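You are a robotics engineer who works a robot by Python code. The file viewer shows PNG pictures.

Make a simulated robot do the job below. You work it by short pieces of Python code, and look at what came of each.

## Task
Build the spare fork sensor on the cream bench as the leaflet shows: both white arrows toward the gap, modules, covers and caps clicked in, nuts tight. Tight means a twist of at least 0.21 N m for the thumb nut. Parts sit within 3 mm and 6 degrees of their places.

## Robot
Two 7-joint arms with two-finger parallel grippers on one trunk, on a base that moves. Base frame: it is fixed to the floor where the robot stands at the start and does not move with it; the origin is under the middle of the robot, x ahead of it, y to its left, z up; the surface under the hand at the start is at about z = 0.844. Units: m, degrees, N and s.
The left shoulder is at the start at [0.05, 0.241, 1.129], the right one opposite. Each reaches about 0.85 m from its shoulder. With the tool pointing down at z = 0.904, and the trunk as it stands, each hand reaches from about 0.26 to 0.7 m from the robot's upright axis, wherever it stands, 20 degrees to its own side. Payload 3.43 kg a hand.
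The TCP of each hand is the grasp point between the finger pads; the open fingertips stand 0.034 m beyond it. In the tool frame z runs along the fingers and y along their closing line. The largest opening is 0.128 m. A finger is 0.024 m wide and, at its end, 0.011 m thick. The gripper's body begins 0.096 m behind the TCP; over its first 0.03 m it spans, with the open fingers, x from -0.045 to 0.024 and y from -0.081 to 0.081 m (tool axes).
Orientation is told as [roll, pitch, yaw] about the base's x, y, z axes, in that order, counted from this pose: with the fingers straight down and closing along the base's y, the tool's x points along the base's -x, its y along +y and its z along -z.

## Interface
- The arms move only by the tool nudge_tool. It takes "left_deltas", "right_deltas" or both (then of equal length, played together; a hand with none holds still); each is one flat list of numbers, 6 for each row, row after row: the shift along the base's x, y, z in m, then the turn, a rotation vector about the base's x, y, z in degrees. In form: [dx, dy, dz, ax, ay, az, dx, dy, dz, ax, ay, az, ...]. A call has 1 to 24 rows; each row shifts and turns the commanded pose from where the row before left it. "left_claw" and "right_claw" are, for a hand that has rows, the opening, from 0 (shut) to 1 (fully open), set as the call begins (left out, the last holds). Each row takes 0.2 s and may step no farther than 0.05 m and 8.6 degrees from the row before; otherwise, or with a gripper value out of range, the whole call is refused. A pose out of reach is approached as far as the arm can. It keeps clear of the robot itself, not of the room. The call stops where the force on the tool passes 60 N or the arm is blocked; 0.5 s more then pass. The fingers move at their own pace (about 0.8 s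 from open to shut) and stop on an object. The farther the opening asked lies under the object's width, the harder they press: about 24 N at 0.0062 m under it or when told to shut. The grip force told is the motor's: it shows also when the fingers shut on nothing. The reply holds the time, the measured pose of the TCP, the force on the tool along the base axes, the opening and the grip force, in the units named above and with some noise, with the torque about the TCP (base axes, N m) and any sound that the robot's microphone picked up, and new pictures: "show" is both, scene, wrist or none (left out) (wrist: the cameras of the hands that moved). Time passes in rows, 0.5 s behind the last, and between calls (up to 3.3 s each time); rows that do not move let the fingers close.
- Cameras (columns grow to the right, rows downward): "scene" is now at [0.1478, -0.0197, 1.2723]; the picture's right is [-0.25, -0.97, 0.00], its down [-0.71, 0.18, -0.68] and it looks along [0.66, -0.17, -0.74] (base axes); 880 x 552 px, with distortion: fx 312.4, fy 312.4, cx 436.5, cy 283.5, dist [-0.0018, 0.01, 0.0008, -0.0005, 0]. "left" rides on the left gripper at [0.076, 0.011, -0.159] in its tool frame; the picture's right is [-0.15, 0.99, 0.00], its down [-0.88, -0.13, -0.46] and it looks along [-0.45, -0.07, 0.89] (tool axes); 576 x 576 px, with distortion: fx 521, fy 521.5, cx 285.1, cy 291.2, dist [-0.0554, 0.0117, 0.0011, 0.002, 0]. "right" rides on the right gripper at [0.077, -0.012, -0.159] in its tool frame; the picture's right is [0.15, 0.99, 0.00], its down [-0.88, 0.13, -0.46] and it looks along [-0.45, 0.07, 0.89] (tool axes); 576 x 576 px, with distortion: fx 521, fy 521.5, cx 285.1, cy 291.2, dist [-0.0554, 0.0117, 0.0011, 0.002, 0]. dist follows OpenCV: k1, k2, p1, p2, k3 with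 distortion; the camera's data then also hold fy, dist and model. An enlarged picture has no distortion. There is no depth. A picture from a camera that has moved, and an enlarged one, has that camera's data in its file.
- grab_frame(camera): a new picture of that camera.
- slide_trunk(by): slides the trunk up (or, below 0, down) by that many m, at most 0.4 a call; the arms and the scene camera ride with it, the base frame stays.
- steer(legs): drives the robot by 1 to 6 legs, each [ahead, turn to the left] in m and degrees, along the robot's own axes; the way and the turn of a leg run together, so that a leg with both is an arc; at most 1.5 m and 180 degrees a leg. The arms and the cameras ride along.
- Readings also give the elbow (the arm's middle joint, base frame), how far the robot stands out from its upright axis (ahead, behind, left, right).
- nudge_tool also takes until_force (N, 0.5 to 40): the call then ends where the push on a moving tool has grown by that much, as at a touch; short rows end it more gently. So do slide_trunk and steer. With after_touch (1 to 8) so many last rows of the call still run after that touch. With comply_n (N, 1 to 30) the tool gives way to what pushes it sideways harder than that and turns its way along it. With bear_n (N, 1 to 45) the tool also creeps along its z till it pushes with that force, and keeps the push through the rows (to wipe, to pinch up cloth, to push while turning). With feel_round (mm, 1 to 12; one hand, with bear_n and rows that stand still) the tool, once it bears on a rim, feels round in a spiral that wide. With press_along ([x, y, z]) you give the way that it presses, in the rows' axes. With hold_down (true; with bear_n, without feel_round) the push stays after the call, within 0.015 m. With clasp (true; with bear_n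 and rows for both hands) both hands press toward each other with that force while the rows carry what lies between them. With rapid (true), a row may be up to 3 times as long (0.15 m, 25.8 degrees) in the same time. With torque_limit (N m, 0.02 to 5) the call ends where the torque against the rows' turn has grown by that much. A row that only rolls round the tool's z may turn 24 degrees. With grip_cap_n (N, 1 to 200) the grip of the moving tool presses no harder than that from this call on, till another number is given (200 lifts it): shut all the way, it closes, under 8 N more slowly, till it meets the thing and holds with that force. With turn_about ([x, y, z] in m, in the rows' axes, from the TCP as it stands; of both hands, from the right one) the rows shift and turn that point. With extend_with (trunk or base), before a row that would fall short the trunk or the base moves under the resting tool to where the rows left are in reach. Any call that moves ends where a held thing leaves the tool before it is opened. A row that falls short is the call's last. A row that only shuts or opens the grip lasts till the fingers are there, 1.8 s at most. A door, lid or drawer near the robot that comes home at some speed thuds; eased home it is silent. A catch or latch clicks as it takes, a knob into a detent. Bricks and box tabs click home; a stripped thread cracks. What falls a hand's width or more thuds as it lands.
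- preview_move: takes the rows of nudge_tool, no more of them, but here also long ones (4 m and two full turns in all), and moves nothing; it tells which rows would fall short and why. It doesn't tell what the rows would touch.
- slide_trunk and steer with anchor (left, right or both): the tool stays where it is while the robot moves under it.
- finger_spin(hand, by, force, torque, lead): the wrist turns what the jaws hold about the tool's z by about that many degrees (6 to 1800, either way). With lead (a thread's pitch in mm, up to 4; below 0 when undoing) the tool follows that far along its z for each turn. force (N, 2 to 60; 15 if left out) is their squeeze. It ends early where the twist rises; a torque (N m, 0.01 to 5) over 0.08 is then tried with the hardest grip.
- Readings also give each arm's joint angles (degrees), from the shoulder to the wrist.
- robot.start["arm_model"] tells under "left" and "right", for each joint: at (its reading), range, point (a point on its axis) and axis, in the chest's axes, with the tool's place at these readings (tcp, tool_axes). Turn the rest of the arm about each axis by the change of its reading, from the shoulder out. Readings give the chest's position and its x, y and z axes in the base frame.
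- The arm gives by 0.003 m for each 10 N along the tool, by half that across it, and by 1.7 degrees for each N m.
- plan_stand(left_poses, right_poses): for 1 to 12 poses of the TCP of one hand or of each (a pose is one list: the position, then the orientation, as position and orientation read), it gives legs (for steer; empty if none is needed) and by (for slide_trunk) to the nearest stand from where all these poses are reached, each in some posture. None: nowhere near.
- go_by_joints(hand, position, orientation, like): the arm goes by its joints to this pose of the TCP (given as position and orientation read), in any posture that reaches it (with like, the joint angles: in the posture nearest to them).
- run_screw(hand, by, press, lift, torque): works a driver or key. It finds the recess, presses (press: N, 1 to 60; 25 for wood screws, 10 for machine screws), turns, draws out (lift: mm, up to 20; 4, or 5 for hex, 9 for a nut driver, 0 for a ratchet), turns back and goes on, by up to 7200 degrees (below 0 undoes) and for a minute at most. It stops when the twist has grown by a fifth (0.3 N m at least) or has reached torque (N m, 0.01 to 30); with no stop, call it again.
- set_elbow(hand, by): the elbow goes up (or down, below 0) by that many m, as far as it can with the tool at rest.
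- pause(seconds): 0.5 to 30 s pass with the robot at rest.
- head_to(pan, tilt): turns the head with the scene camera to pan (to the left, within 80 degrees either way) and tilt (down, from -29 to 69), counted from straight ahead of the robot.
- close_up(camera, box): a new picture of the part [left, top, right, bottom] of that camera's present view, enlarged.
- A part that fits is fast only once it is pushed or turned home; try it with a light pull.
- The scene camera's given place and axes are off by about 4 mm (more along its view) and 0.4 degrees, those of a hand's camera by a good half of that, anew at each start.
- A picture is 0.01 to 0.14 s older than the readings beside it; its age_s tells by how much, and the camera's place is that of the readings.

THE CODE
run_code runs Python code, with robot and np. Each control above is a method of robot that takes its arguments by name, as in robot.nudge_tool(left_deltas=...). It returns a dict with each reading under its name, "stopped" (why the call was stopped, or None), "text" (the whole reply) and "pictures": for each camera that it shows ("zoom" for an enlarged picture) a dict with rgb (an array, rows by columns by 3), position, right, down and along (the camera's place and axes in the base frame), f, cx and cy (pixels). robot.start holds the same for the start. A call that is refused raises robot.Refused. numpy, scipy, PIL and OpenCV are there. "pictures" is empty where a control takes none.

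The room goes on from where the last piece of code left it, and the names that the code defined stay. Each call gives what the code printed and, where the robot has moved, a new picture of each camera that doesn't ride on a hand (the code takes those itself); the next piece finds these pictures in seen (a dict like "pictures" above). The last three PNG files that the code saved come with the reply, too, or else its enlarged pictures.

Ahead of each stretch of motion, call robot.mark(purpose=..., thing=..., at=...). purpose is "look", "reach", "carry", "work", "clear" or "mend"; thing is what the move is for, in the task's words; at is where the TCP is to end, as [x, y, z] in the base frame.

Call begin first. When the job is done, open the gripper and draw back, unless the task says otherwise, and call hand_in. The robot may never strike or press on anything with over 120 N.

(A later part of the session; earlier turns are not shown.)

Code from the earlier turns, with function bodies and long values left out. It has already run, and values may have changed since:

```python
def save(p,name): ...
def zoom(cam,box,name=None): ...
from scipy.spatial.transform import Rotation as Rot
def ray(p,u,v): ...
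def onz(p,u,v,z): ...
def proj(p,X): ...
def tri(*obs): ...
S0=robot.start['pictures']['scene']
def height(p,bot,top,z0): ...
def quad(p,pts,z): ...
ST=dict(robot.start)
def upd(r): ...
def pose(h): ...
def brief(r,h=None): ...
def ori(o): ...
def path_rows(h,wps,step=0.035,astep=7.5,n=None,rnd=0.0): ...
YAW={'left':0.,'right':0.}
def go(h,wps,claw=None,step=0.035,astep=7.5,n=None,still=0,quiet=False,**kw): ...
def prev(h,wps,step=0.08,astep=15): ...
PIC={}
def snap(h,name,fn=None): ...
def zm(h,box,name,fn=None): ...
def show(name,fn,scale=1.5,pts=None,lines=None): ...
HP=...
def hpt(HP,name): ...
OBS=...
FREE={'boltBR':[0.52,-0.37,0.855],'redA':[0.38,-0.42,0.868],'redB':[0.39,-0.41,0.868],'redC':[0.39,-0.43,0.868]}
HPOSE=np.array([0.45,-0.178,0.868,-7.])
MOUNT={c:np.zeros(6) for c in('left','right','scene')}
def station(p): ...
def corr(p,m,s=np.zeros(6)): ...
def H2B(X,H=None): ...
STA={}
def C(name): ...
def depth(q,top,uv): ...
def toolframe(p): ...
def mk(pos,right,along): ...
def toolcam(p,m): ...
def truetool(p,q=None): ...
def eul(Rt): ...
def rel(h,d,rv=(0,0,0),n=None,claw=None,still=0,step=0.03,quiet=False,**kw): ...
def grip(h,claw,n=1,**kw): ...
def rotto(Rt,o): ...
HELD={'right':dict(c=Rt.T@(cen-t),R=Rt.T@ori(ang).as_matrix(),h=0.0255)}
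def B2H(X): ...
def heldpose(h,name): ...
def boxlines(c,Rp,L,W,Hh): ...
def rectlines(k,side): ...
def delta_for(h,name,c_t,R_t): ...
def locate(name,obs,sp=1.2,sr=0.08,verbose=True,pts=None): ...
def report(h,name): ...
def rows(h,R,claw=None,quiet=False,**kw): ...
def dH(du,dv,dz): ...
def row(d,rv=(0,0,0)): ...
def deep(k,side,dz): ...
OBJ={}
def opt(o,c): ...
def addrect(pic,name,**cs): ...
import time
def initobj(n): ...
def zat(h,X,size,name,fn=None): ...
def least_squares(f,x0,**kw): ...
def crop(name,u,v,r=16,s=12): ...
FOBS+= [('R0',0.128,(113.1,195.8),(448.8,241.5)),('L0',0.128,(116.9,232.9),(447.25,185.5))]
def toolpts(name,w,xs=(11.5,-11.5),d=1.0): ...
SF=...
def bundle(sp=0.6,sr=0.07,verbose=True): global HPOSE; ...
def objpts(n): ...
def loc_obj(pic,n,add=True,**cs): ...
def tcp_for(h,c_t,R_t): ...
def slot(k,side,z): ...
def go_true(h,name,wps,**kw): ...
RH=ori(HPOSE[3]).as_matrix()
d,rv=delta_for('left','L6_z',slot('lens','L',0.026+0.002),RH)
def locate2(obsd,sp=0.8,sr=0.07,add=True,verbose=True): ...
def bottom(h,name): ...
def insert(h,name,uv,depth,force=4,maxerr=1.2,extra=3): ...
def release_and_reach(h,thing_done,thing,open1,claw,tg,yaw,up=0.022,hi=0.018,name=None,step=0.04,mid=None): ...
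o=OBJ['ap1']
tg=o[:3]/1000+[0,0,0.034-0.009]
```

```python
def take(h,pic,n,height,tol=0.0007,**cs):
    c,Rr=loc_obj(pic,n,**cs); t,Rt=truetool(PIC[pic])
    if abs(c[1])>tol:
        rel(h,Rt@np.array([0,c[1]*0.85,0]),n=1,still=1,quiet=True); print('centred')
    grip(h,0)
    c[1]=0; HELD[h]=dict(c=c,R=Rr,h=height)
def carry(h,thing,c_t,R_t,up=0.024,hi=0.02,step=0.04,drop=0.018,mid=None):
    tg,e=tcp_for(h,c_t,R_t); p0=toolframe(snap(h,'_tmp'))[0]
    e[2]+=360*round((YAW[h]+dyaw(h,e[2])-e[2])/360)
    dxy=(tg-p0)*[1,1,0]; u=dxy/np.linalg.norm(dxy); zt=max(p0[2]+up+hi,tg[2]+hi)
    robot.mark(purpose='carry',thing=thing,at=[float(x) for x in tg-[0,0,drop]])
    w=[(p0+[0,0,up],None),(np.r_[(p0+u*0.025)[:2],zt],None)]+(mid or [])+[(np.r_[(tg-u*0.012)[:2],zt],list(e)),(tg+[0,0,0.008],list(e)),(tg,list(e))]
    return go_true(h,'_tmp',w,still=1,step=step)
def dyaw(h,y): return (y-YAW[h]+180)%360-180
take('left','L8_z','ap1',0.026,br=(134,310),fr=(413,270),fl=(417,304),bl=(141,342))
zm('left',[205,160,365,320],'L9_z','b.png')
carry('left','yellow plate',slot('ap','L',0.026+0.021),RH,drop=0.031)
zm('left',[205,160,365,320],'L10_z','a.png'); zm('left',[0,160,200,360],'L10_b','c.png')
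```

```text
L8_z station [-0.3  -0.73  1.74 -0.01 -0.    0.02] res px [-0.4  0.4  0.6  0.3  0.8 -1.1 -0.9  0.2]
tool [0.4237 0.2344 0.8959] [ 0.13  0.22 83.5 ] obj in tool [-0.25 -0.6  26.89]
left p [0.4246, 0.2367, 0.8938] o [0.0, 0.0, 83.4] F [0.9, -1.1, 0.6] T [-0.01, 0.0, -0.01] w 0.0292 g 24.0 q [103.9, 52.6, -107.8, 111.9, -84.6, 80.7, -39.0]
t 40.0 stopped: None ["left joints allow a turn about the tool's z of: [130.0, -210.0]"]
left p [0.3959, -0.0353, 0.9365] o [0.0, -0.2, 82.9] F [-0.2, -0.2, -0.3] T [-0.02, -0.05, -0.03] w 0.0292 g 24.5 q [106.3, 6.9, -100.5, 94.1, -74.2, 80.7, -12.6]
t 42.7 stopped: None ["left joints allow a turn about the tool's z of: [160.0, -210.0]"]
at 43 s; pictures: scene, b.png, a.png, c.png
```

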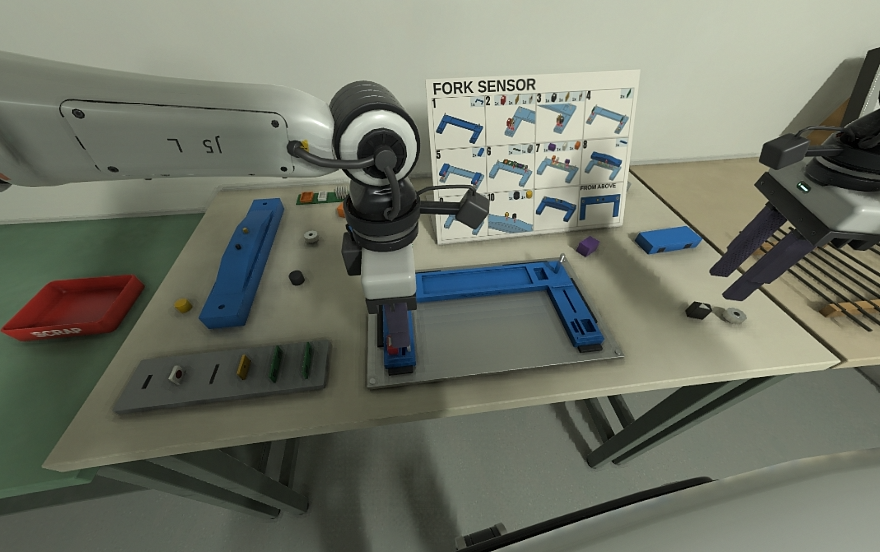

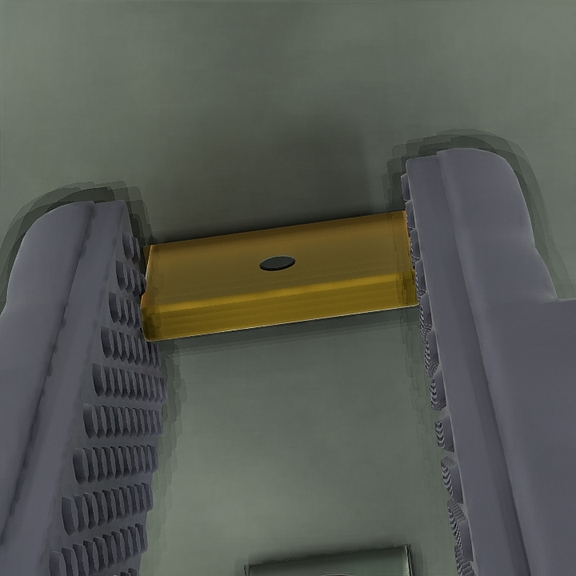

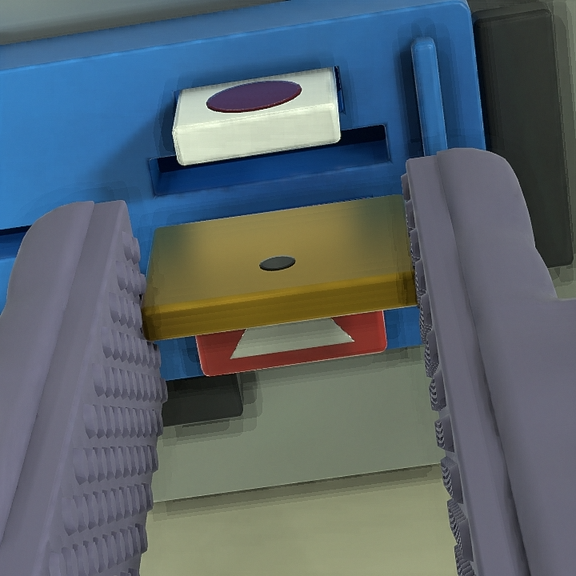

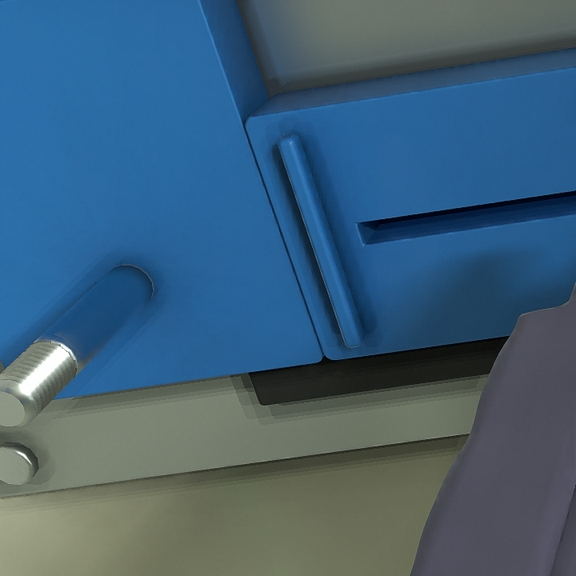

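```python
PRI=[lambda O,hp:[(O[k][4]-L)/0.04 for k,L in dict(lens1=20,lens2=20,ap1=30,ap2=30,brd1=50,brd2=50).items() if k in O],
     lambda O,hp:[(O[k][2]-O['lens1'][2])/0.15 for k in('lens2','ap1','ap2') if k in O]]
_b=bundle
def bundle(sp=0.65,sr=0.07,verbose=True):
    global HPOSE
    hk=list(HP); fk=list(FREE); sk=sorted({station(PIC[n]) for n in OBS}); ck=list(MOUNT); ok=list(OBJ)
    x0=np.r_[np.ravel([HP[k] for k in hk]),np.ravel([FREE[k] for k in fk])*1000,HPOSE[:3]*1000,HPOSE[3],np.ravel([MOUNT[c] for c in ck]),np.ravel([STA.get(s,np.zeros(6)) for s in sk]),np.ravel([OBJ[k] for k in ok]),11.6,0.9]
    sti={n:station(PIC[n]) for n in list(OBS)+[a for s in SF for a in s[:2]]}
    def un(x):
        i=0; hp={k:x[4*j:4*j+4] for j,k in enumerate(hk)}; i=4*len(hk)
        fr={k:x[i+3*j:i+3*j+3]/1000 for j,k in enumerate(fk)}; i+=3*len(fk)
        H=np.r_[x[i:i+3]/1000,x[i+3]]; i+=4
        M={c:x[i+6*j:i+6*j+6] for j,c in enumerate(ck)}; i+=6*len(ck)
        S={s:x[i+6*j:i+6*j+6] for j,s in enumerate(sk)}; i+=6*len(sk)
        O={s:x[i+6*j:i+6*j+6] for j,s in enumerate(ok)}
        return hp,fr,H,M,S,O
    cache={}
    def res(x,det=False):
        hp,fr,H,M,S,O=un(x); out=[]; D={}
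        hkey=np.r_[np.ravel(list(hp.values())),H].tobytes()
        for n,o in OBS.items():
            p=PIC[n]; st=S[sti[n]]
            key=(n,M[p['cam']].tobytes(),st.tobytes(),hkey if any('.' in k for k in o) else 0,b''.join((fr[k] if k in fr else O[k.split(':')[0]]).tobytes() for k in o if '.' not in k))
            if key not in cache:
                q=corr(p,M[p['cam']],st)
                X=np.array([fr[k] if k in fr else opt(O[k.split(':')[0]],k.split(':')[1]) if ':' in k else H2B(hpt(hp,k),H) for k in o])
                e=proj(q,X)-np.array(list(o.values())); w=np.array([1.6 if ':' in k else 0.8 for k in o])[:,None]
                cache[key]=((e/w).ravel(),round(float(np.sqrt((e**2).mean())),2))
            out.append(cache[key][0]); D[n]=cache[key][1]
        for n,w,a,b in FOBS:
            key=('f',n,M[PIC[n]['cam']].tobytes(),x[-2:].tobytes())
            if key not in cache:
                q=toolcam(PIC[n],M[PIC[n]['cam']]); y=w/2+x[-1]/1000
                cache[key]=proj(q,np.array([[x[-2]/1000,-y,0.034],[x[-2]/1000,y,0.034]]))-np.array([a,b])
            e=cache[key]; out.append(e.ravel()/(PIC[n]['f']*0.0002/0.2))
        for sn,hn,w,L in SF:
            s1=S[sti[sn]]; s2=S[sti[hn]]
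            key=('sf',sn,M['scene'].tobytes(),s1.tobytes(),s2.tobytes(),x[-2:].tobytes())
            if key not in cache:
                t,Rt=toolframe(PIC[hn]); dR=Rot.from_rotvec(s2[3:],degrees=True).as_matrix(); c=np.array(PIC[hn]['position'])
                t=c+s2[:3]/1000+dR@(t-c); Rt=dR@Rt
                X=np.array([t+Rt@np.array([a*x[-2]/1000,b*(w/2+x[-1]/1000),0.034]) for a,b,_,_ in L])
                cache[key]=proj(corr(PIC[sn],M['scene'],s1),X)-np.array([l[2:] for l in L])
            out.append(cache[key].ravel()/1.5)
        for c in ck: out.append(M[c]/(np.r_[4,4,6,.4,.4,.4] if c=='scene' else np.r_[2,2,3,.25,.25,.25]))
        out.append((np.array([S[s] for s in sk])/np.r_[sp,sp,sp,sr,sr,sr]).ravel())
        out.append([hp['mod'][0]+62,hp['stud'][3],(x[-2]-11.5)/0.7,(x[-1]-1.2)/0.4])
        for f in PRI: out.append(np.array(f(O,hp),float))
        return D if det else np.concatenate(out)
    r=least_squares(res,x0,loss='soft_l1',f_scale=2,max_nfev=15); hp,fr,HPOSE,M,S,O=un(r.x)
    HP.update(hp); FREE.update(fr); MOUNT.update(M); STA.update(S); OBJ.update(O)
    globals()['RH']=ori(HPOSE[3]).as_matrix()
    if verbose:
        print({k:v for k,v in res(r.x,True).items() if v>1.0}); print('H',HPOSE); print(MOUNT)
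        for k in OBJ: print(k,OBJ[k].round(2))
def reheld(h,pic,n):
    t,Rt=truetool(PIC[pic]); c=Rt.T@(OBJ[n][:3]/1000-t); c[1]=0; HELD[h].update(c=c,R=Rt.T@ori(OBJ[n][3]).as_matrix()); print('held',c*1000)
locate2({'L10_z':{'ap.L.bi':(147,158),'ap.L.fi':(386,123),'ap.L.fo':(391,161),'ap.L.bo':(152,196),'r2C':(229,358),'r2B':(356,341)},'L10_b':{'brd.L.bi':(356,223),'brd.L.bo':(363,245),'stud.L.t':(9,409)}})
t0=time.time(); bundle(); print(time.time()-t0)
reheld('left','L8_z','ap1'); report('left','L10_z'); print(HP['ap'])
c,Rp,t,Rt=heldpose('left','L10_z')
show(C('L10_z'),'b.png',1.5,lines=boxlines(c,Rp,0.030,0.004,0.026)+rectlines('ap','L'))
```

```text
station [-0.71  0.17  0.2   0.09  0.05 -0.31] res px [ 0.7  0.7 -1.7 -0.1 -1.5  0.   3.1  0.2  1.4  0.6 -0.2 -0.1  0.6  0.4  0.4 -0.3 -5.9 -3.2]
{'L2_z': 1.06, 'L1_z': 1.13, 'L2_y': 2.58, 'L10_b': 1.21}
H [ 0.442  -0.1828  0.8613 -6.769 ]
{'left': array([ 0.8008,  0.3407,  0.6271, -0.331 ,  0.0833,  0.0204]), 'right': array([ 2.2172, -0.7677,  4.1371,  0.1656,  0.0368,  0.1656]), 'scene': array([ 2.9551,  3.3697, -0.077 , -0.2888,  0.2374, -0.1753])}
lens1 [434.82 321.78 868.95  -6.79  20.     4.75]
lens2 [429.6  278.21 868.95  -6.62  20.03   4.55]
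ap1 [424.36 234.58 868.94  -6.41  30.     3.79]
ap2 [419.31 190.88 868.95  -6.86  29.99   3.6 ]
brd1 [414.05 147.05 868.78  -7.1   50.     2.92]
brd2 [408.68 103.19 868.36  -7.07  50.     2.93]
11.07177186012268
held [ 0.3324  0.     25.5567]
tool [ 0.3954 -0.0354  0.9369] [ 0.03 -0.02 82.92] | bottom in H [-63.61 140.59  23.98] rot in H [ 0.22 -0.11 -0.21]
[-62.0171 140.3593  31.1419   5.1522]
at 43 s; pictures: b.png
```

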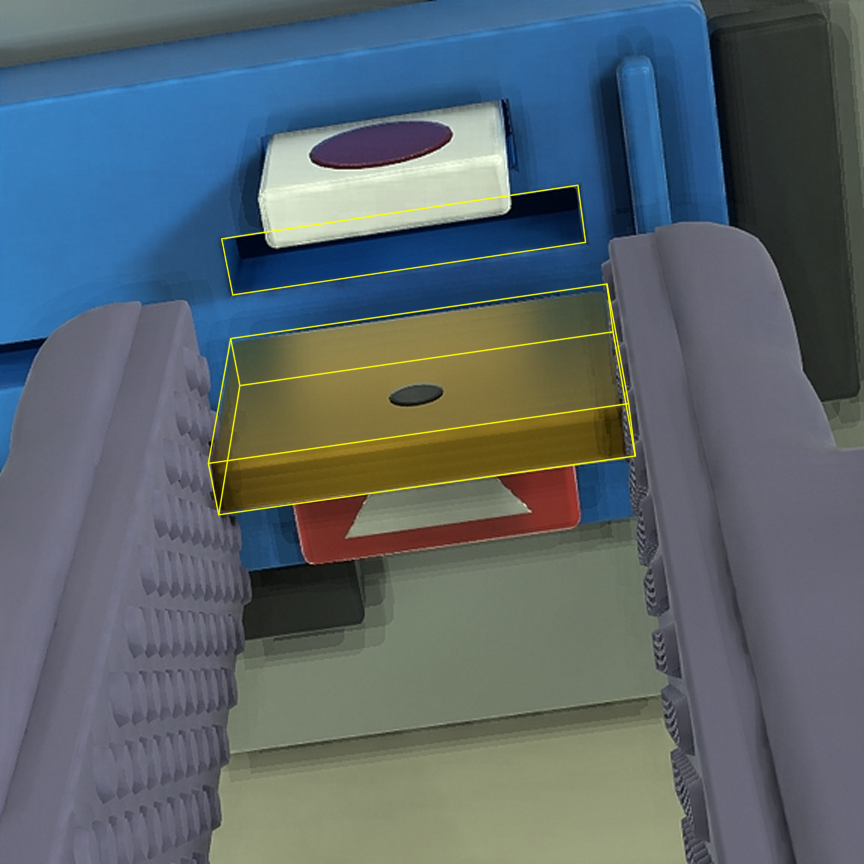

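```python
d,rv=delta_for('left','L10_z',slot('ap','L',0.026+0.0025),RH); print(d*1000,rv)
rel('left',d,[0,0,rv[2]+0.2],n=3,still=1)
zm('left',[205,160,365,320],'L11_z','a.png'); zm('left',[0,160,200,360],'L11_b','b.png')
```

```text
[  1.6751  -0.2295 -21.4792] [-0.206   0.1376  0.2069]
left p [0.398, -0.0346, 0.9144] o [0.1, -0.2, 82.9] F [-0.4, 0.3, 0.3] T [0.02, -0.01, 0.0] w 0.0292 g 24.4 q [104.2, 6.5, -102.2, 94.1, -76.3, 78.9, -12.4]
t 43.7 stopped: None ["left joints allow a turn about the tool's z of: [160.0, -210.0]"]
at 44 s; pictures: scene, a.png, b.png
```

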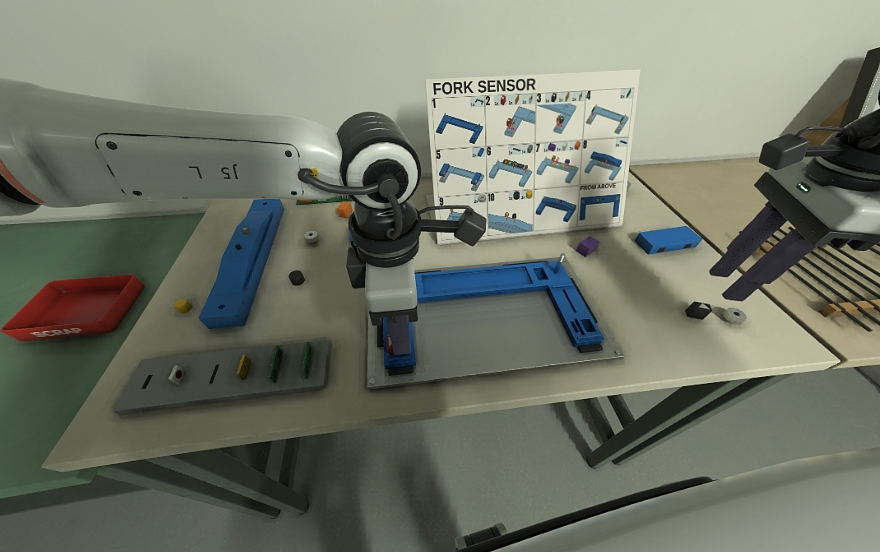

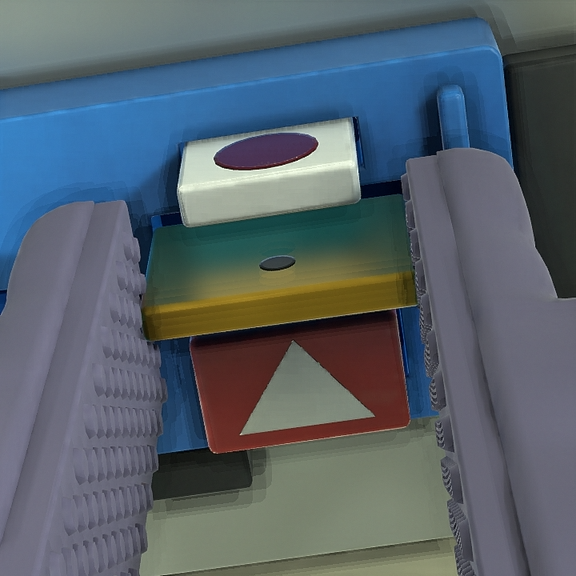

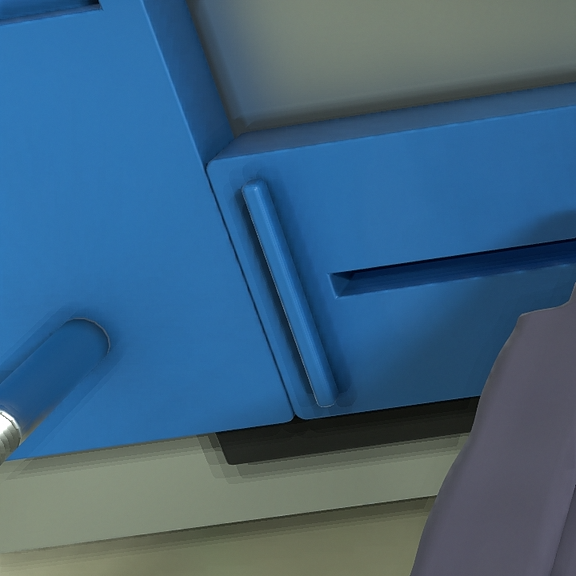

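```python
locate2({'L11_z':{'ap.L.bi':(150,215),'r2A':(293,340),'r2B':(375,416),'r2C':(239,436)},'L11_b':{'brd.L.bi':(329,274),'brd.L.bo':(336,297),'main.0.fl':(102,9)}})
report('left','L11_z')
robot.mark(purpose='work',thing='yellow plate',at=[0.397,-0.036,0.903])
insert('left','L11_z',(-62,HP['ap'][1]),10)
```

```text
station [-0.64  0.45  0.3   0.   -0.    0.03] res px [-1.1  1.4  0.5 -0.   0.7  0.3 -0.1 -1.4 -0.1 -0.2  0.5 -0.4 -0.4  0.2]
tool [ 0.3969 -0.036   0.9153] [ 0.1  -0.   82.98] | bottom in H [-62.06 140.16   2.4 ] rot in H [ 0.21 -0.04 -0.15]
bottom [-62.06 140.16   2.4 ] error [0.06 0.2 ]
left p [0.3988, -0.0358, 0.9109] o [0.0, -0.2, 82.9] F [-0.3, -0.8, -0.4] T [-0.01, 0.0, -0.01] w 0.0292 g 23.6 q [103.9, 6.4, -102.4, 94.0, -76.7, 78.6, -12.4]
t 45.1 stopped: stopped in row 4 (left hand): the force on the tool changed by as much as was asked; the commanded pose now lies on the row's line, as far along as the tool got ["left joints allow a turn about the tool's z of: [160.0, -210.0]", "stopped in row 4 (left hand): the force on the tool changed by as much as was asked; the commanded pose now lies on the row's line, as far along as the tool got"]
moved [ 0.25  0.25 -3.76] bottom z now -1.36
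at 45 s; pictures: scene, a.png
```

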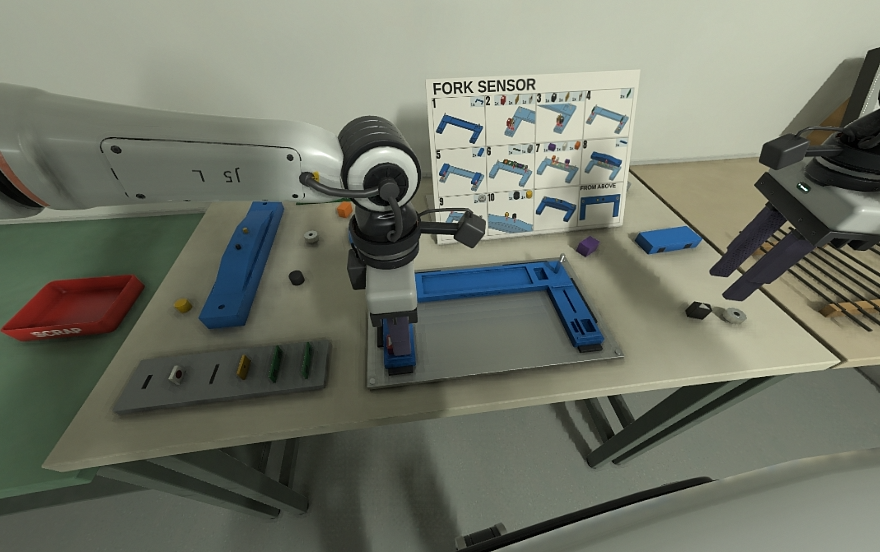

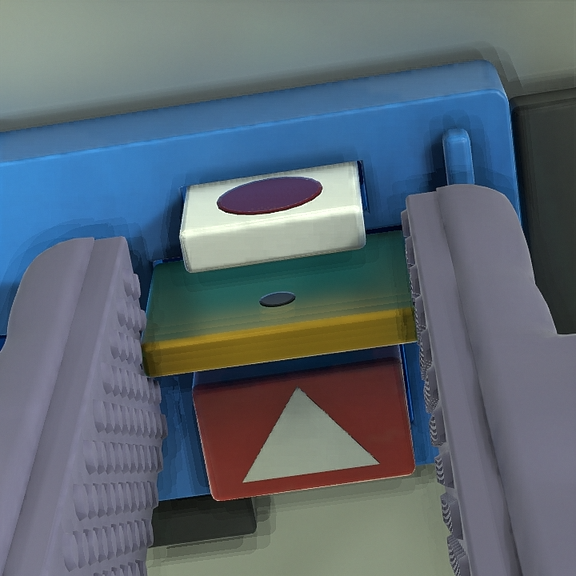

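```python
locate2({'L11_z_in':{'r2A':(298,387),'r2B':(379,464),'r2C':(243,482)}},add=False)
report('left','L11_z_in')
zm('left',[228,195,288,255],'t1'); zm('left',[280,185,340,245],'t2')
c,Rp,t,Rt=heldpose('left','L11_z_in')
show(C('t1'),'a.png',1); show(C('t2'),'b.png',1); show(C('L11_z_in'),'c.png',1.5,lines=boxlines(c,Rp,0.030,0.004,0.026)+rectlines('ap','L'))
```

```text
station [-0.46  0.12  0.92  0.01  0.01  0.01] res px [-0.5 -0.2  1.7 -0.2 -0.7  0.4]
tool [ 0.3973 -0.0361  0.9121] [ 0.11  0.04 82.9 ] | bottom in H [-61.64 140.12  -0.74] rot in H [ 0.17 -0.03 -0.22]
at 45 s; pictures: a.png, b.png, c.png
```

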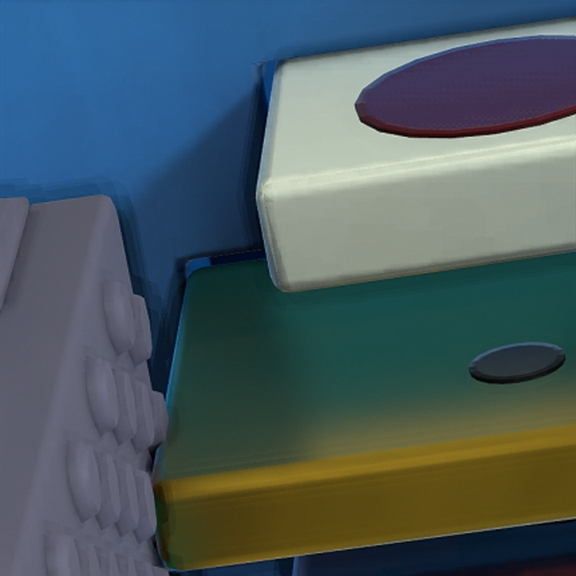

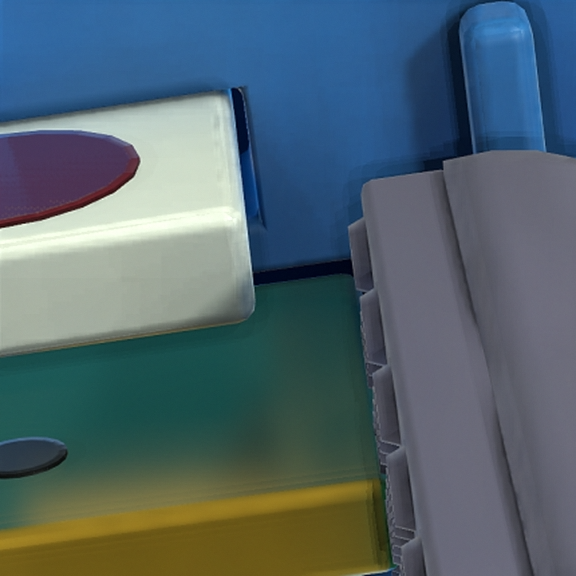

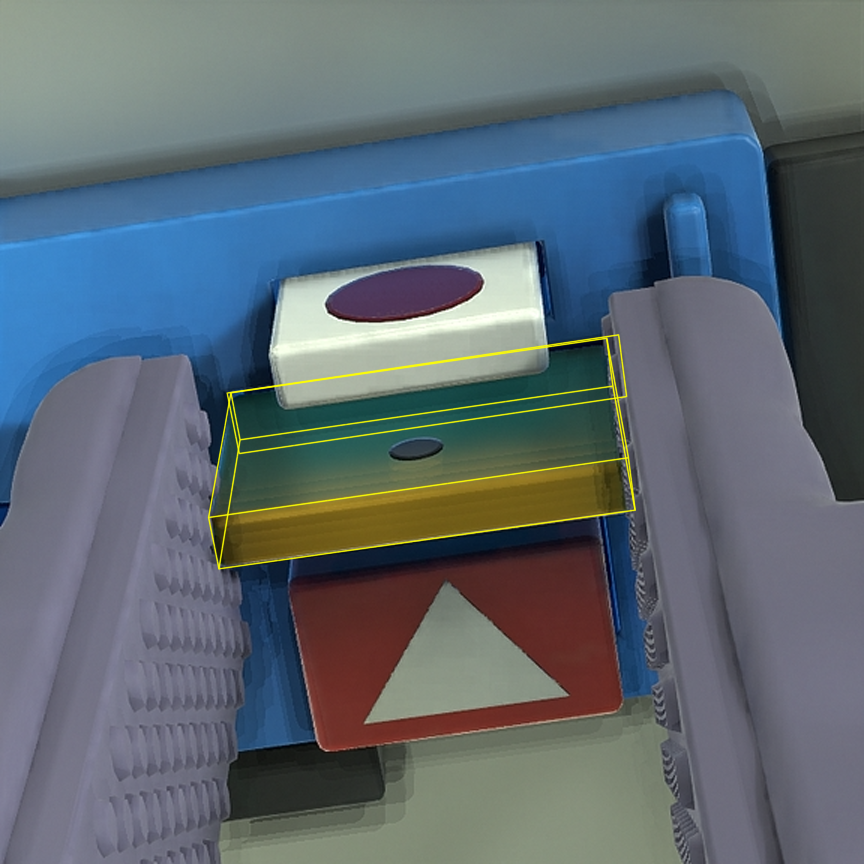

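```python
def retry(h,du,dv,depth,force=4,name='tin'):
    t0=toolframe(snap(h,'_tmp'))[0]; n=int(np.ceil((depth+3)/2))
    r=rows(h,[row(dH(du,dv,0.3)),row(dH(0,0,0))]+[row(dH(0,0,-(depth+3)/n))]*n,until_force=force)
    p=zm(h,[205,150,365,310],name,'a.png'); print('moved',((toolframe(p)[0]-t0)*1000).round(2))
retry('left',-0.5,0,10)
```

```text
left p [0.3977, -0.0341, 0.9026] o [0.0, -0.2, 82.9] F [-1.1, -0.4, 0.8] T [0.02, 0.0, 0.03] w 0.0292 g 24.0 q [103.0, 6.2, -103.1, 94.0, -77.6, 77.8, -12.1]
t 47.5 stopped: stopped in row 9 (left hand): the force on the tool changed by as much as was asked; the commanded pose now lies on the row's line, as far along as the tool got ["left joints allow a turn about the tool's z of: [160.0, -210.0]", "stopped in row 9 (left hand): the force on the tool changed by as much as was asked; the commanded pose now lies on the row's line, as far along as the tool got"]
moved [-0.73 -0.17 -8.42]
at 48 s; pictures: scene, a.png
```

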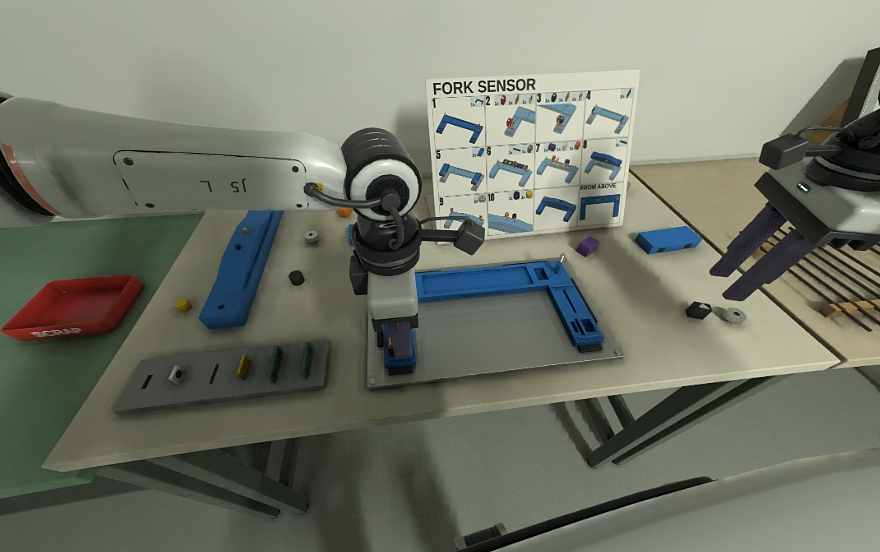

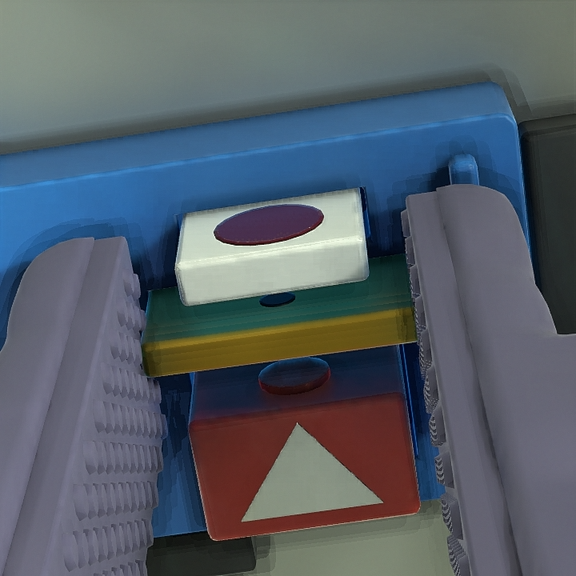

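```python
def ps(**kw):
    r=robot.plan_stand(**kw); legs=r.get('legs'); 
    if legs is None: return r['text']
    x,y,th=ST['robot x, y, heading']
    for a,t in legs:
        if abs(a)>1e-6 and abs(t)>1e-6: return r['text']
        x+=a*np.cos(np.radians(th)); y+=a*np.sin(np.radians(th)); th+=t
    return (round(x,3),round(y,3),round(th,1),r.get('by'))
for X in(0.68,0.72,0.76,0.80,0.84,0.88):
    print(X,ps(left_poses=[[X,0.24,0.9,0,0,45]],right_poses=[[X,-0.24,0.9,0,0,-45]]))
print('lens->R',ps(left_poses=[[0.43,0.278,0.895,0,0,83],[0.364,-0.307,0.903,0,0,83],[0.415,-0.327,0.903,0,0,83]]))
print('lens->R by right',ps(right_poses=[[0.43,0.278,0.895,0,0,-97],[0.364,-0.307,0.903,0,0,-97]]))
print('board',ps(left_poses=[[0.875,0.05,0.885,0,0,-7],[0.5,-0.19,0.90,0,0,-7]]))
print('board R',ps(right_poses=[[0.875,0.05,0.885,0,0,-7],[0.5,-0.19,0.90,0,0,-7]]))
print('term',ps(right_poses=[[0.72,-0.66,0.89,0,0,-90],[0.485,-0.31,0.90,0,0,-90]]))
for tgt in([0.364,-0.307,0.93],): prev('left',[(tgt,83)])
```

```text
0.68 (np.float64(0.149), np.float64(0.0), 0.1, 0.0)
0.72 (np.float64(0.149), np.float64(0.0), 0.1, 0.0)
0.76 (np.float64(0.149), np.float64(0.0), 0.1, 0.0)
0.8 legs: None
by: None
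0.84 legs: None
by: None
0.88 legs: None
by: None
lens->R (np.float64(0.074), np.float64(-0.225), 0.1, 0.0)
lens->R by right (np.float64(-0.002), np.float64(0.075), 30.1, 0.0)
board (np.float64(0.148), np.float64(0.15), -89.9, -0.1)
board R (np.float64(0.148), np.float64(0.15), 90.1, -0.1)
term (np.float64(0.074), np.float64(-0.225), 15.1, 0.0)
left hand would fall short: row 3, 4, 5 (row 3: the arm would meet the robot's body; short by 0.039 m and 0.0 degrees; no clear posture reaches the last pose from here; with extend_with the robot looks for a place from which the rows are in reach)
at 48 s; pictures: scene
```

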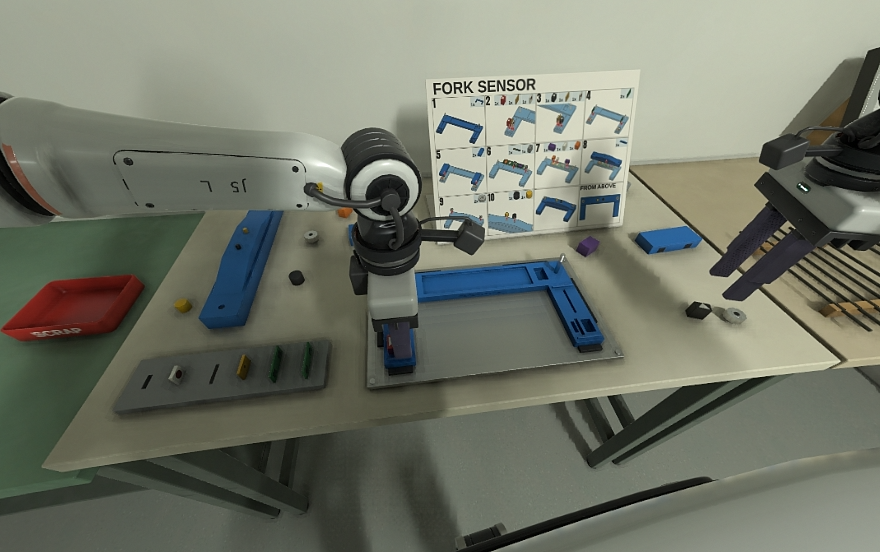

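```python
import re
def short_rows(h,pts,dyaw_=0):
    p=pose(h)[0]; R=[]
    for i,q in enumerate(pts):
        R.append(np.r_[np.array(q)-p,0,0,dyaw_ if i==0 else 0]); p=np.array(q)
    t=robot.preview_move(**{h+'_deltas':[float(x) for x in np.ravel(R)]})['text']
    if 'every row' in t: return [],t
    m=re.search(r'short: row ([\d, ]+)',t); return [int(x) for x in m.group(1).replace(' ','').split(',') if x],t
for x in(0.2,0.24,0.28,0.32,0.36,0.40,0.44,0.48,0.52,0.56,0.60,0.63,0.65):
    ys=np.arange(0.24,-0.35,-0.025)[:23]
    s,t=short_rows('left',[(0.42,0.2,0.91)]+[(x,y,0.905) for y in ys])
    print(x,''.join('x' if i+2 in s else '.' for i in range(len(ys))),'last ok y',[round(y,3) for i,y in enumerate(ys) if i+2 not in s][-1:], t[t.find('('):t.find('(')+70] if s else '')
```

```text
0.2 xxxxxxxxxxxxxxxxxxxxxxx last ok y [] (row 2: joint 4 at its end (1 is at the shoulder); short by 0.076 m an
0.24 xxxxxx..........xxxxxxx last ok y [np.float64(-0.135)] (row 2: joint 4 at its end (1 is at the shoulder); short by 0.036 m an
0.28 .................xxxxxx last ok y [np.float64(-0.16)] (row 19: the arm would meet the robot's body; short by 0.023 m and 0.0
0.32 .................xxxxxx last ok y [np.float64(-0.16)] (row 19: the arm would meet the robot's body; short by 0.019 m and 0.0
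0.36 .................xxxxxx last ok y [np.float64(-0.16)] (row 19: the arm would meet the robot's body; short by 0.02 m and 0.0 
0.4 .................xxxxxx last ok y [np.float64(-0.16)] (row 19: the arm would meet the robot's body; short by 0.024 m and 0.0
0.44 ................xxxxxxx last ok y [np.float64(-0.135)] (row 18: the arm would meet the robot's body; short by 0.011 m and 0.0
0.48 ................xxxxxxx last ok y [np.float64(-0.135)] (row 18: the arm would meet the robot's body; short by 0.026 m and 0.0
0.52 ...............xxxxxxxx last ok y [np.float64(-0.11)] (row 17: the arm would meet the robot's body; short by 0.026 m and 0.0
0.56 .............xxxxxxxxxx last ok y [np.float64(-0.06)] (row 15: the arm would meet the robot's body; short by 0.013 m and 0.0
0.6 ...........xxxxxxxxxxxx last ok y [np.float64(-0.01)] (row 13: the arm would meet the robot's body; short by 0.015 m and 0.0
0.63 ........xxxxxxxxxxxxxxx last ok y [np.float64(0.065)] (row 10: the arm is stretched; short by 0.006 m and 0.0 degrees; no cl
0.65 .....xxxxxxxxxxxxxxxxxx last ok y [np.float64(0.14)] (row 7: the arm is stretched; short by 0.008 m and 0.0 degrees; no cle
at 48 s; pictures: scene
```

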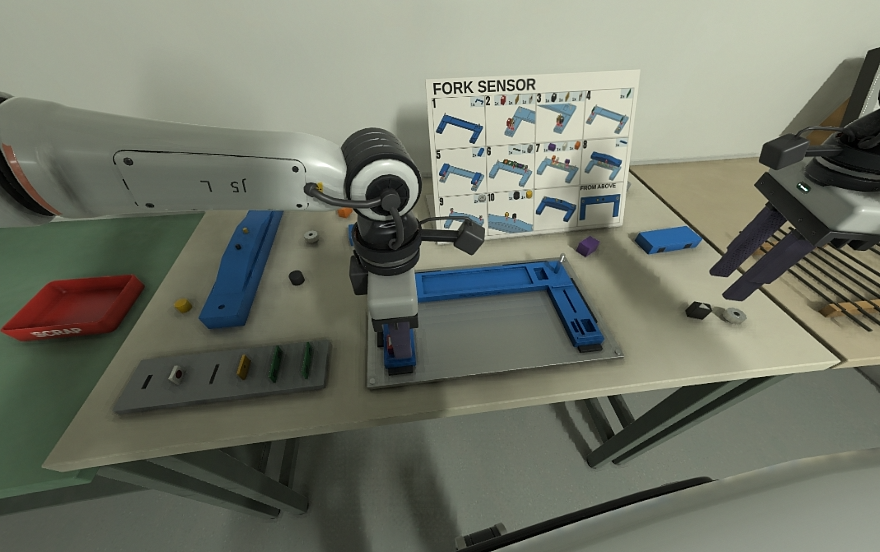

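```python
ZT=0.8397
S0['cam']='scene'; PIC['S0']=S0; q=C('S0')
for n,(u,v) in dict(tblFL=(40,466),tblFR=(843,365),tblBL=(215,190),tblBR=(632,166),leafL=(437,243),leafR=(623,225)).items(): print(n,onz(q,u,v,ZT))
q=C('S_back')
print('board',[onz(q,*uv,ZT+0.002) for uv in[(236,152),(610,127),(610,83),(248,106)]])
print('orange',height(q,(465,213),(458,174),ZT),'white',height(q,(655,217),(648,177),ZT),'covL',height(q,(490,341),(480,307),ZT),onz(q,736,308,ZT))
q=C('leaf4'); print('term bottom',onz(q,657,458,ZT),'top corner',onz(q,690,395,ZT+0.026),onz(q,664,372,ZT+0.026))
q=C('leaf'); 
for uv in[(124,49),(744,23)]: print([onz(q,*uv,z) for z in(1.08,1.1,1.12,1.14)])
print('R bottom',onz(q,694,473,ZT),'L bottom',onz(q,160,527,ZT),'foot',onz(q,124,386,ZT))
print(tri((C('R0'),309,347),(C('leaf'),160,527)))
zm('scene',[600,160,660,215],'S14','a.png'); snap('right','R12','b.png')
for y in(-0.075,-0.15,-0.225,-0.3):
    print(y,ps(left_poses=[[0.785,0.24+y,0.9,0,0,45]],right_poses=[[0.785,-0.24+y,0.9,0,0,-45]]))
```

```text
tblFL [0.3547 0.4069 0.8397]
tblFR [ 0.2191 -0.6682  0.8397]
tblBL [0.9715 0.345  0.8397]
tblBR [ 0.829  -0.7743  0.8397]
leafL [ 0.636  -0.1504  0.8397]
leafR [ 0.5956 -0.574   0.8397]
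board [array([0.8586, 0.1451, 0.8417]), array([ 0.8353, -0.0494,  0.8417]), array([ 0.8799, -0.0549,  0.8417]), array([0.9035, 0.1409, 0.8417])]
orange (array([0.7776, 0.0313, 0.8397]), np.float64(0.022870088568676783)) white (array([ 0.7512, -0.0614,  0.8397]), np.float64(0.023839177934808053)) covL (array([0.6744, 0.0258, 0.8397]), np.float64(0.02008648886415154)) [ 0.6706 -0.0881  0.8397]
term bottom [ 0.7142 -0.6725  0.8397] top corner [ 0.7143 -0.6729  0.8657] [ 0.7309 -0.6743  0.8657]
[array([ 0.8805, -0.1865,  1.08  ]), array([ 0.8034, -0.1693,  1.1   ]), array([ 0.7263, -0.1521,  1.12  ]), array([ 0.6493, -0.1349,  1.14  ])]
[array([ 0.8378, -0.6727,  1.08  ]), array([ 0.7652, -0.6046,  1.1   ]), array([ 0.6926, -0.5364,  1.12  ]), array([ 0.62  , -0.4683,  1.14  ])]
R bottom [ 0.5996 -0.5769  0.8397] L bottom [ 0.6375 -0.1528  0.8397] foot [ 0.8287 -0.1695  0.8397]
(array([ 0.629 , -0.1508,  0.8469]), [0.29, 0.29])
-0.075 legs: None
by: None
-0.15 legs: None
by: None
-0.225 legs: None
by: None
-0.3 legs: None
by: None
at 48 s; pictures: scene, a.png, b.png
```

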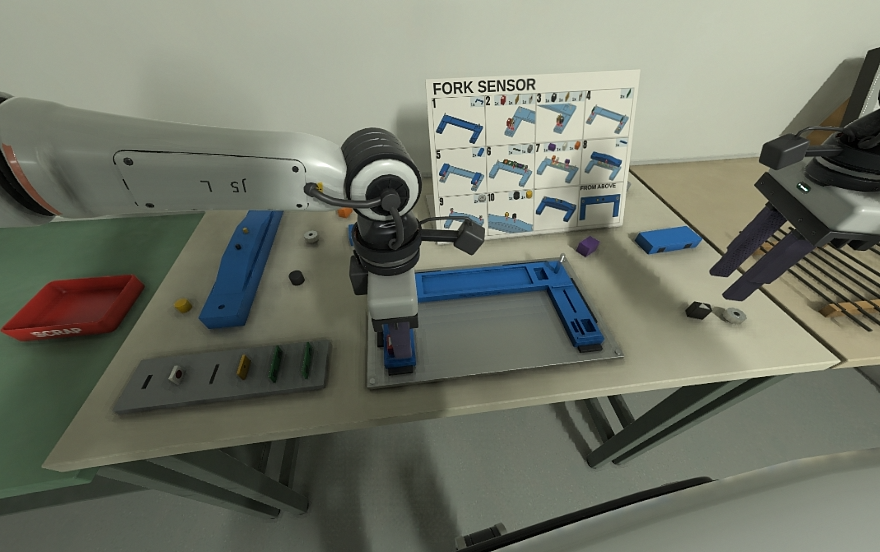

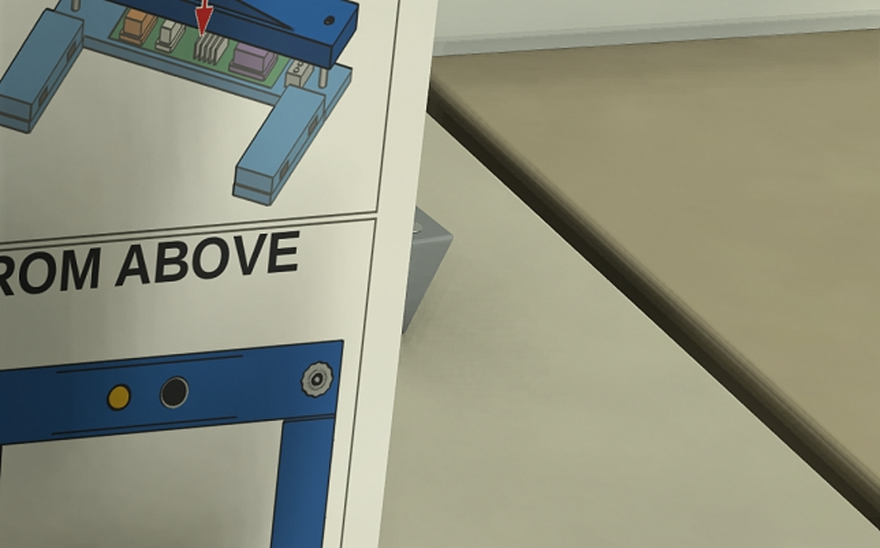

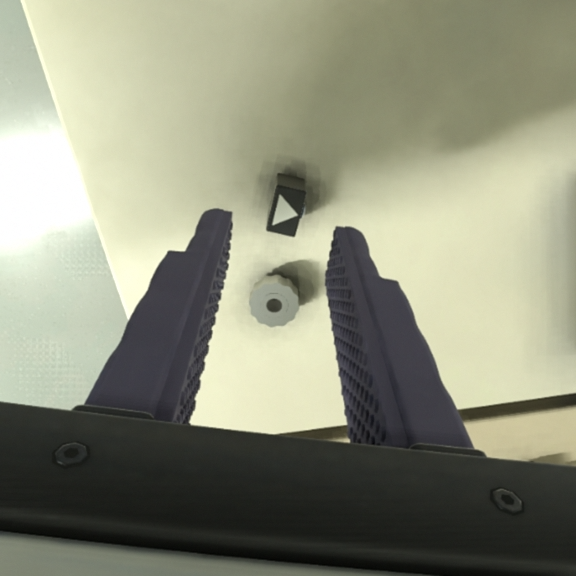

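```python
q=C('S0')
print('legs',onz(q,592,465,0),onz(q,617,462,0),onz(q,277,517,0),onz(q,305,512,0))
print('wheel',[onz(C('L6'),*uv,0.2) for uv in[(483,140),(520,223),(540,82)]])
def margin(b,h,P):
    x,y,th=b; r=ori(-th).apply([P[0]-x,P[1]-y,0])[:2]; s=1 if h=='L' else -1; X,Y=r[0],s*r[1]
    d=np.hypot(X-0.05,Y-0.241); lim=np.interp(X,[0.24,0.28,0.40,0.48,0.52,0.56,0.60,0.63],[-0.14,-0.16,-0.16,-0.135,-0.11,-0.06,-0.01,0.065])
    return min(0.61-d,d-0.222,Y-lim,(X-0.225) if Y<0.25 else 1)
ph1=[('L',(0.43,0.278)),('L',(0.409,0.103)),('L',(0.364,-0.307)),('L',(0.363,-0.315)),('L',(0.414,-0.327)),('L',(0.449,-0.036)),('L',(0.695,-0.033)),('L',(0.43,-0.035)),('R',(0.51,-0.62)),('R',(0.40,-0.325)),('R',(0.73,-0.662)),('R',(0.485,-0.309))]
ph2=[('L',(0.868,0.035)),('L',(0.5,-0.19)),('L',(0.795,0.035)),('L',(0.765,-0.06)),('L',(0.51,-0.11)),('R',(0.545,-0.445)),('R',(0.49,-0.25)),('L',(0.67,0.225)),('R',(0.33,-0.59)),('R',(0.48,-0.338)),('L',(0.71,0.11)),('L',(0.517,-0.04)),('L',(0.58,0.325)),('L',(0.505,-0.15))]
for y in np.arange(-0.14,-0.29,-0.02):
    x=0.3034+0.126*y-0.158; out=[]
    for ph in(ph1,ph2):
        m,th,i=max((min(margin((x,y,t),h,P) for h,P in ph),t,int(np.argmin([margin((x,y,t),h,P) for h,P in ph]))) for t in range(-50,20))
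        out.append((round(m,3),th,ph[i]))
    print(round(x,3),round(y,2),out)
```

```text
legs [ 0.2731 -0.6393  0.    ] [ 0.2599 -0.7327  0.    ] [0.3949 0.4425 0.    ] [0.3854 0.3553 0.    ]
wheel [array([0.1016, 0.1353, 0.2   ]), array([0.0519, 0.3001, 0.2   ]), array([0.0026, 0.0665, 0.2   ])]
0.128 -0.14 [(np.float64(-0.02), -3, ('L', (0.363, -0.315))), (np.float64(0.027), -28, ('L', (0.517, -0.04)))]
0.125 -0.16 [(np.float64(-0.01), -2, ('R', (0.73, -0.662))), (np.float64(0.023), -28, ('L', (0.517, -0.04)))]
0.123 -0.18 [(np.float64(0.003), 0, ('R', (0.73, -0.662))), (np.float64(0.02), -28, ('L', (0.517, -0.04)))]
0.12 -0.2 [(np.float64(0.014), 2, ('L', (0.363, -0.315))), (np.float64(0.018), -28, ('L', (0.868, 0.035)))]
0.118 -0.22 [(np.float64(0.017), 2, ('L', (0.363, -0.315))), (np.float64(0.012), -28, ('R', (0.49, -0.25)))]
0.115 -0.24 [(np.float64(0.021), 1, ('R', (0.73, -0.662))), (np.float64(0.002), -26, ('L', (0.868, 0.035)))]
0.113 -0.26 [(np.float64(0.024), 1, ('R', (0.73, -0.662))), (np.float64(-0.009), -25, ('R', (0.49, -0.25)))]
0.11 -0.28 [(np.float64(0.027), 1, ('R', (0.73, -0.662))), (np.float64(-0.018), -23, ('L', (0.868, 0.035)))]
at 48 s; pictures: none, as the robot has not moved
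```

```python
robot.mark(purpose='clear',thing='yellow plate',at=[0.30,0.30,0.99])
grip('left',0.32,quiet=True); p0=pose('left')[0]
go('left',[(p0+[0,0,0.025],None),(p0+[-0.01,0.03,0.06],None),([0.30,0.30,0.99],81.2)],claw=0.27,step=0.045)
zm('scene',[372,305,442,380],'S15','b.png')
zm('right',[215,150,335,270],'R12_z')
locate2({'R12_z':OBS['R11_z']},add=False)
print(toolframe(PIC['R12_z'])[0]-toolframe(PIC['R11_z'])[0])
zb=np.mean([FREE['blk'+k][2] for k in 'ABC'])
P=quad(C('R11_z'),[(293,169),(441,201),(384,423),(245,391)],zb-0.0002)
e=P[0]+P[1]-P[2]-P[3]; OBJ['blk']=np.r_[P.mean(0)*1000,np.degrees(np.arctan2(e[1],e[0])),24,15]; print(OBJ['blk'],FREE['blkB']-FREE['blkC'])
addrect('R11_z','blk',bl=(293,169),br=(441,201),fr=(384,423),fl=(245,391))
PRI.append(lambda O,hp:[(O['blk'][2]-FREE['blkA'][2]*1000+0.2)/0.2])
t,Rt=truetool(PIC['R11_z']); tg=P.mean(0)+[0,0,0.034-0.010]
robot.mark(purpose='reach',thing='black module',at=list(tg))
rel('right',tg-t,rotto(Rt,OBJ['blk'][3]-180),n=4,still=1)
zm('right',[215,170,355,310],'R13_z','a.png')
```

```text
left p [0.3008, 0.298, 0.9892] o [-0.1, 0.4, 81.6] F [0.1, 0.3, 0.7] T [0.02, 0.02, -0.03] w 0.0349 g 0.1 q [118.0, 77.4, -98.7, 134.4, -72.3, 98.8, -40.6]
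t 50.7 stopped: None ["left joints allow a turn about the tool's z of: [130.0, -210.0]"]
station [ 0.45  1.   -0.56  0.03 -0.02 -0.01] res px [-0.2  0.2  0.3  0.1  0.  -0.4]
[ 0.0006 -0.0002  0.0007]
centre [ 0.3492 -0.5352  0.8648]
   [ 0.3485 -0.5211  0.8648] len 15.1 ang -29.1
   [ 0.3617 -0.5284  0.8648] len 24.1 ang -119.8
   [ 0.3497 -0.5494  0.8648] len 14.8 ang 149.6
   [ 0.3369 -0.5419  0.8648] len 23.8 ang 60.9
[ 349.192  -535.1902  864.8234   60.536    24.       15.    ] [0.0082 0.0141 0.0002]
right p [0.3522, -0.5329, 0.8881] o [-0.1, -0.2, -119.4] F [-0.1, 0.1, 0.1] T [-0.01, 0.01, -0.01] w 0.038 g 0.0 q [92.2, 93.4, -93.3, 100.8, -90.4, 89.1, -53.1]
t 51.8 stopped: None ["right joints allow a turn about the tool's z of: [220.0, -110.0]"]
at 52 s; pictures: scene, b.png, a.png
```

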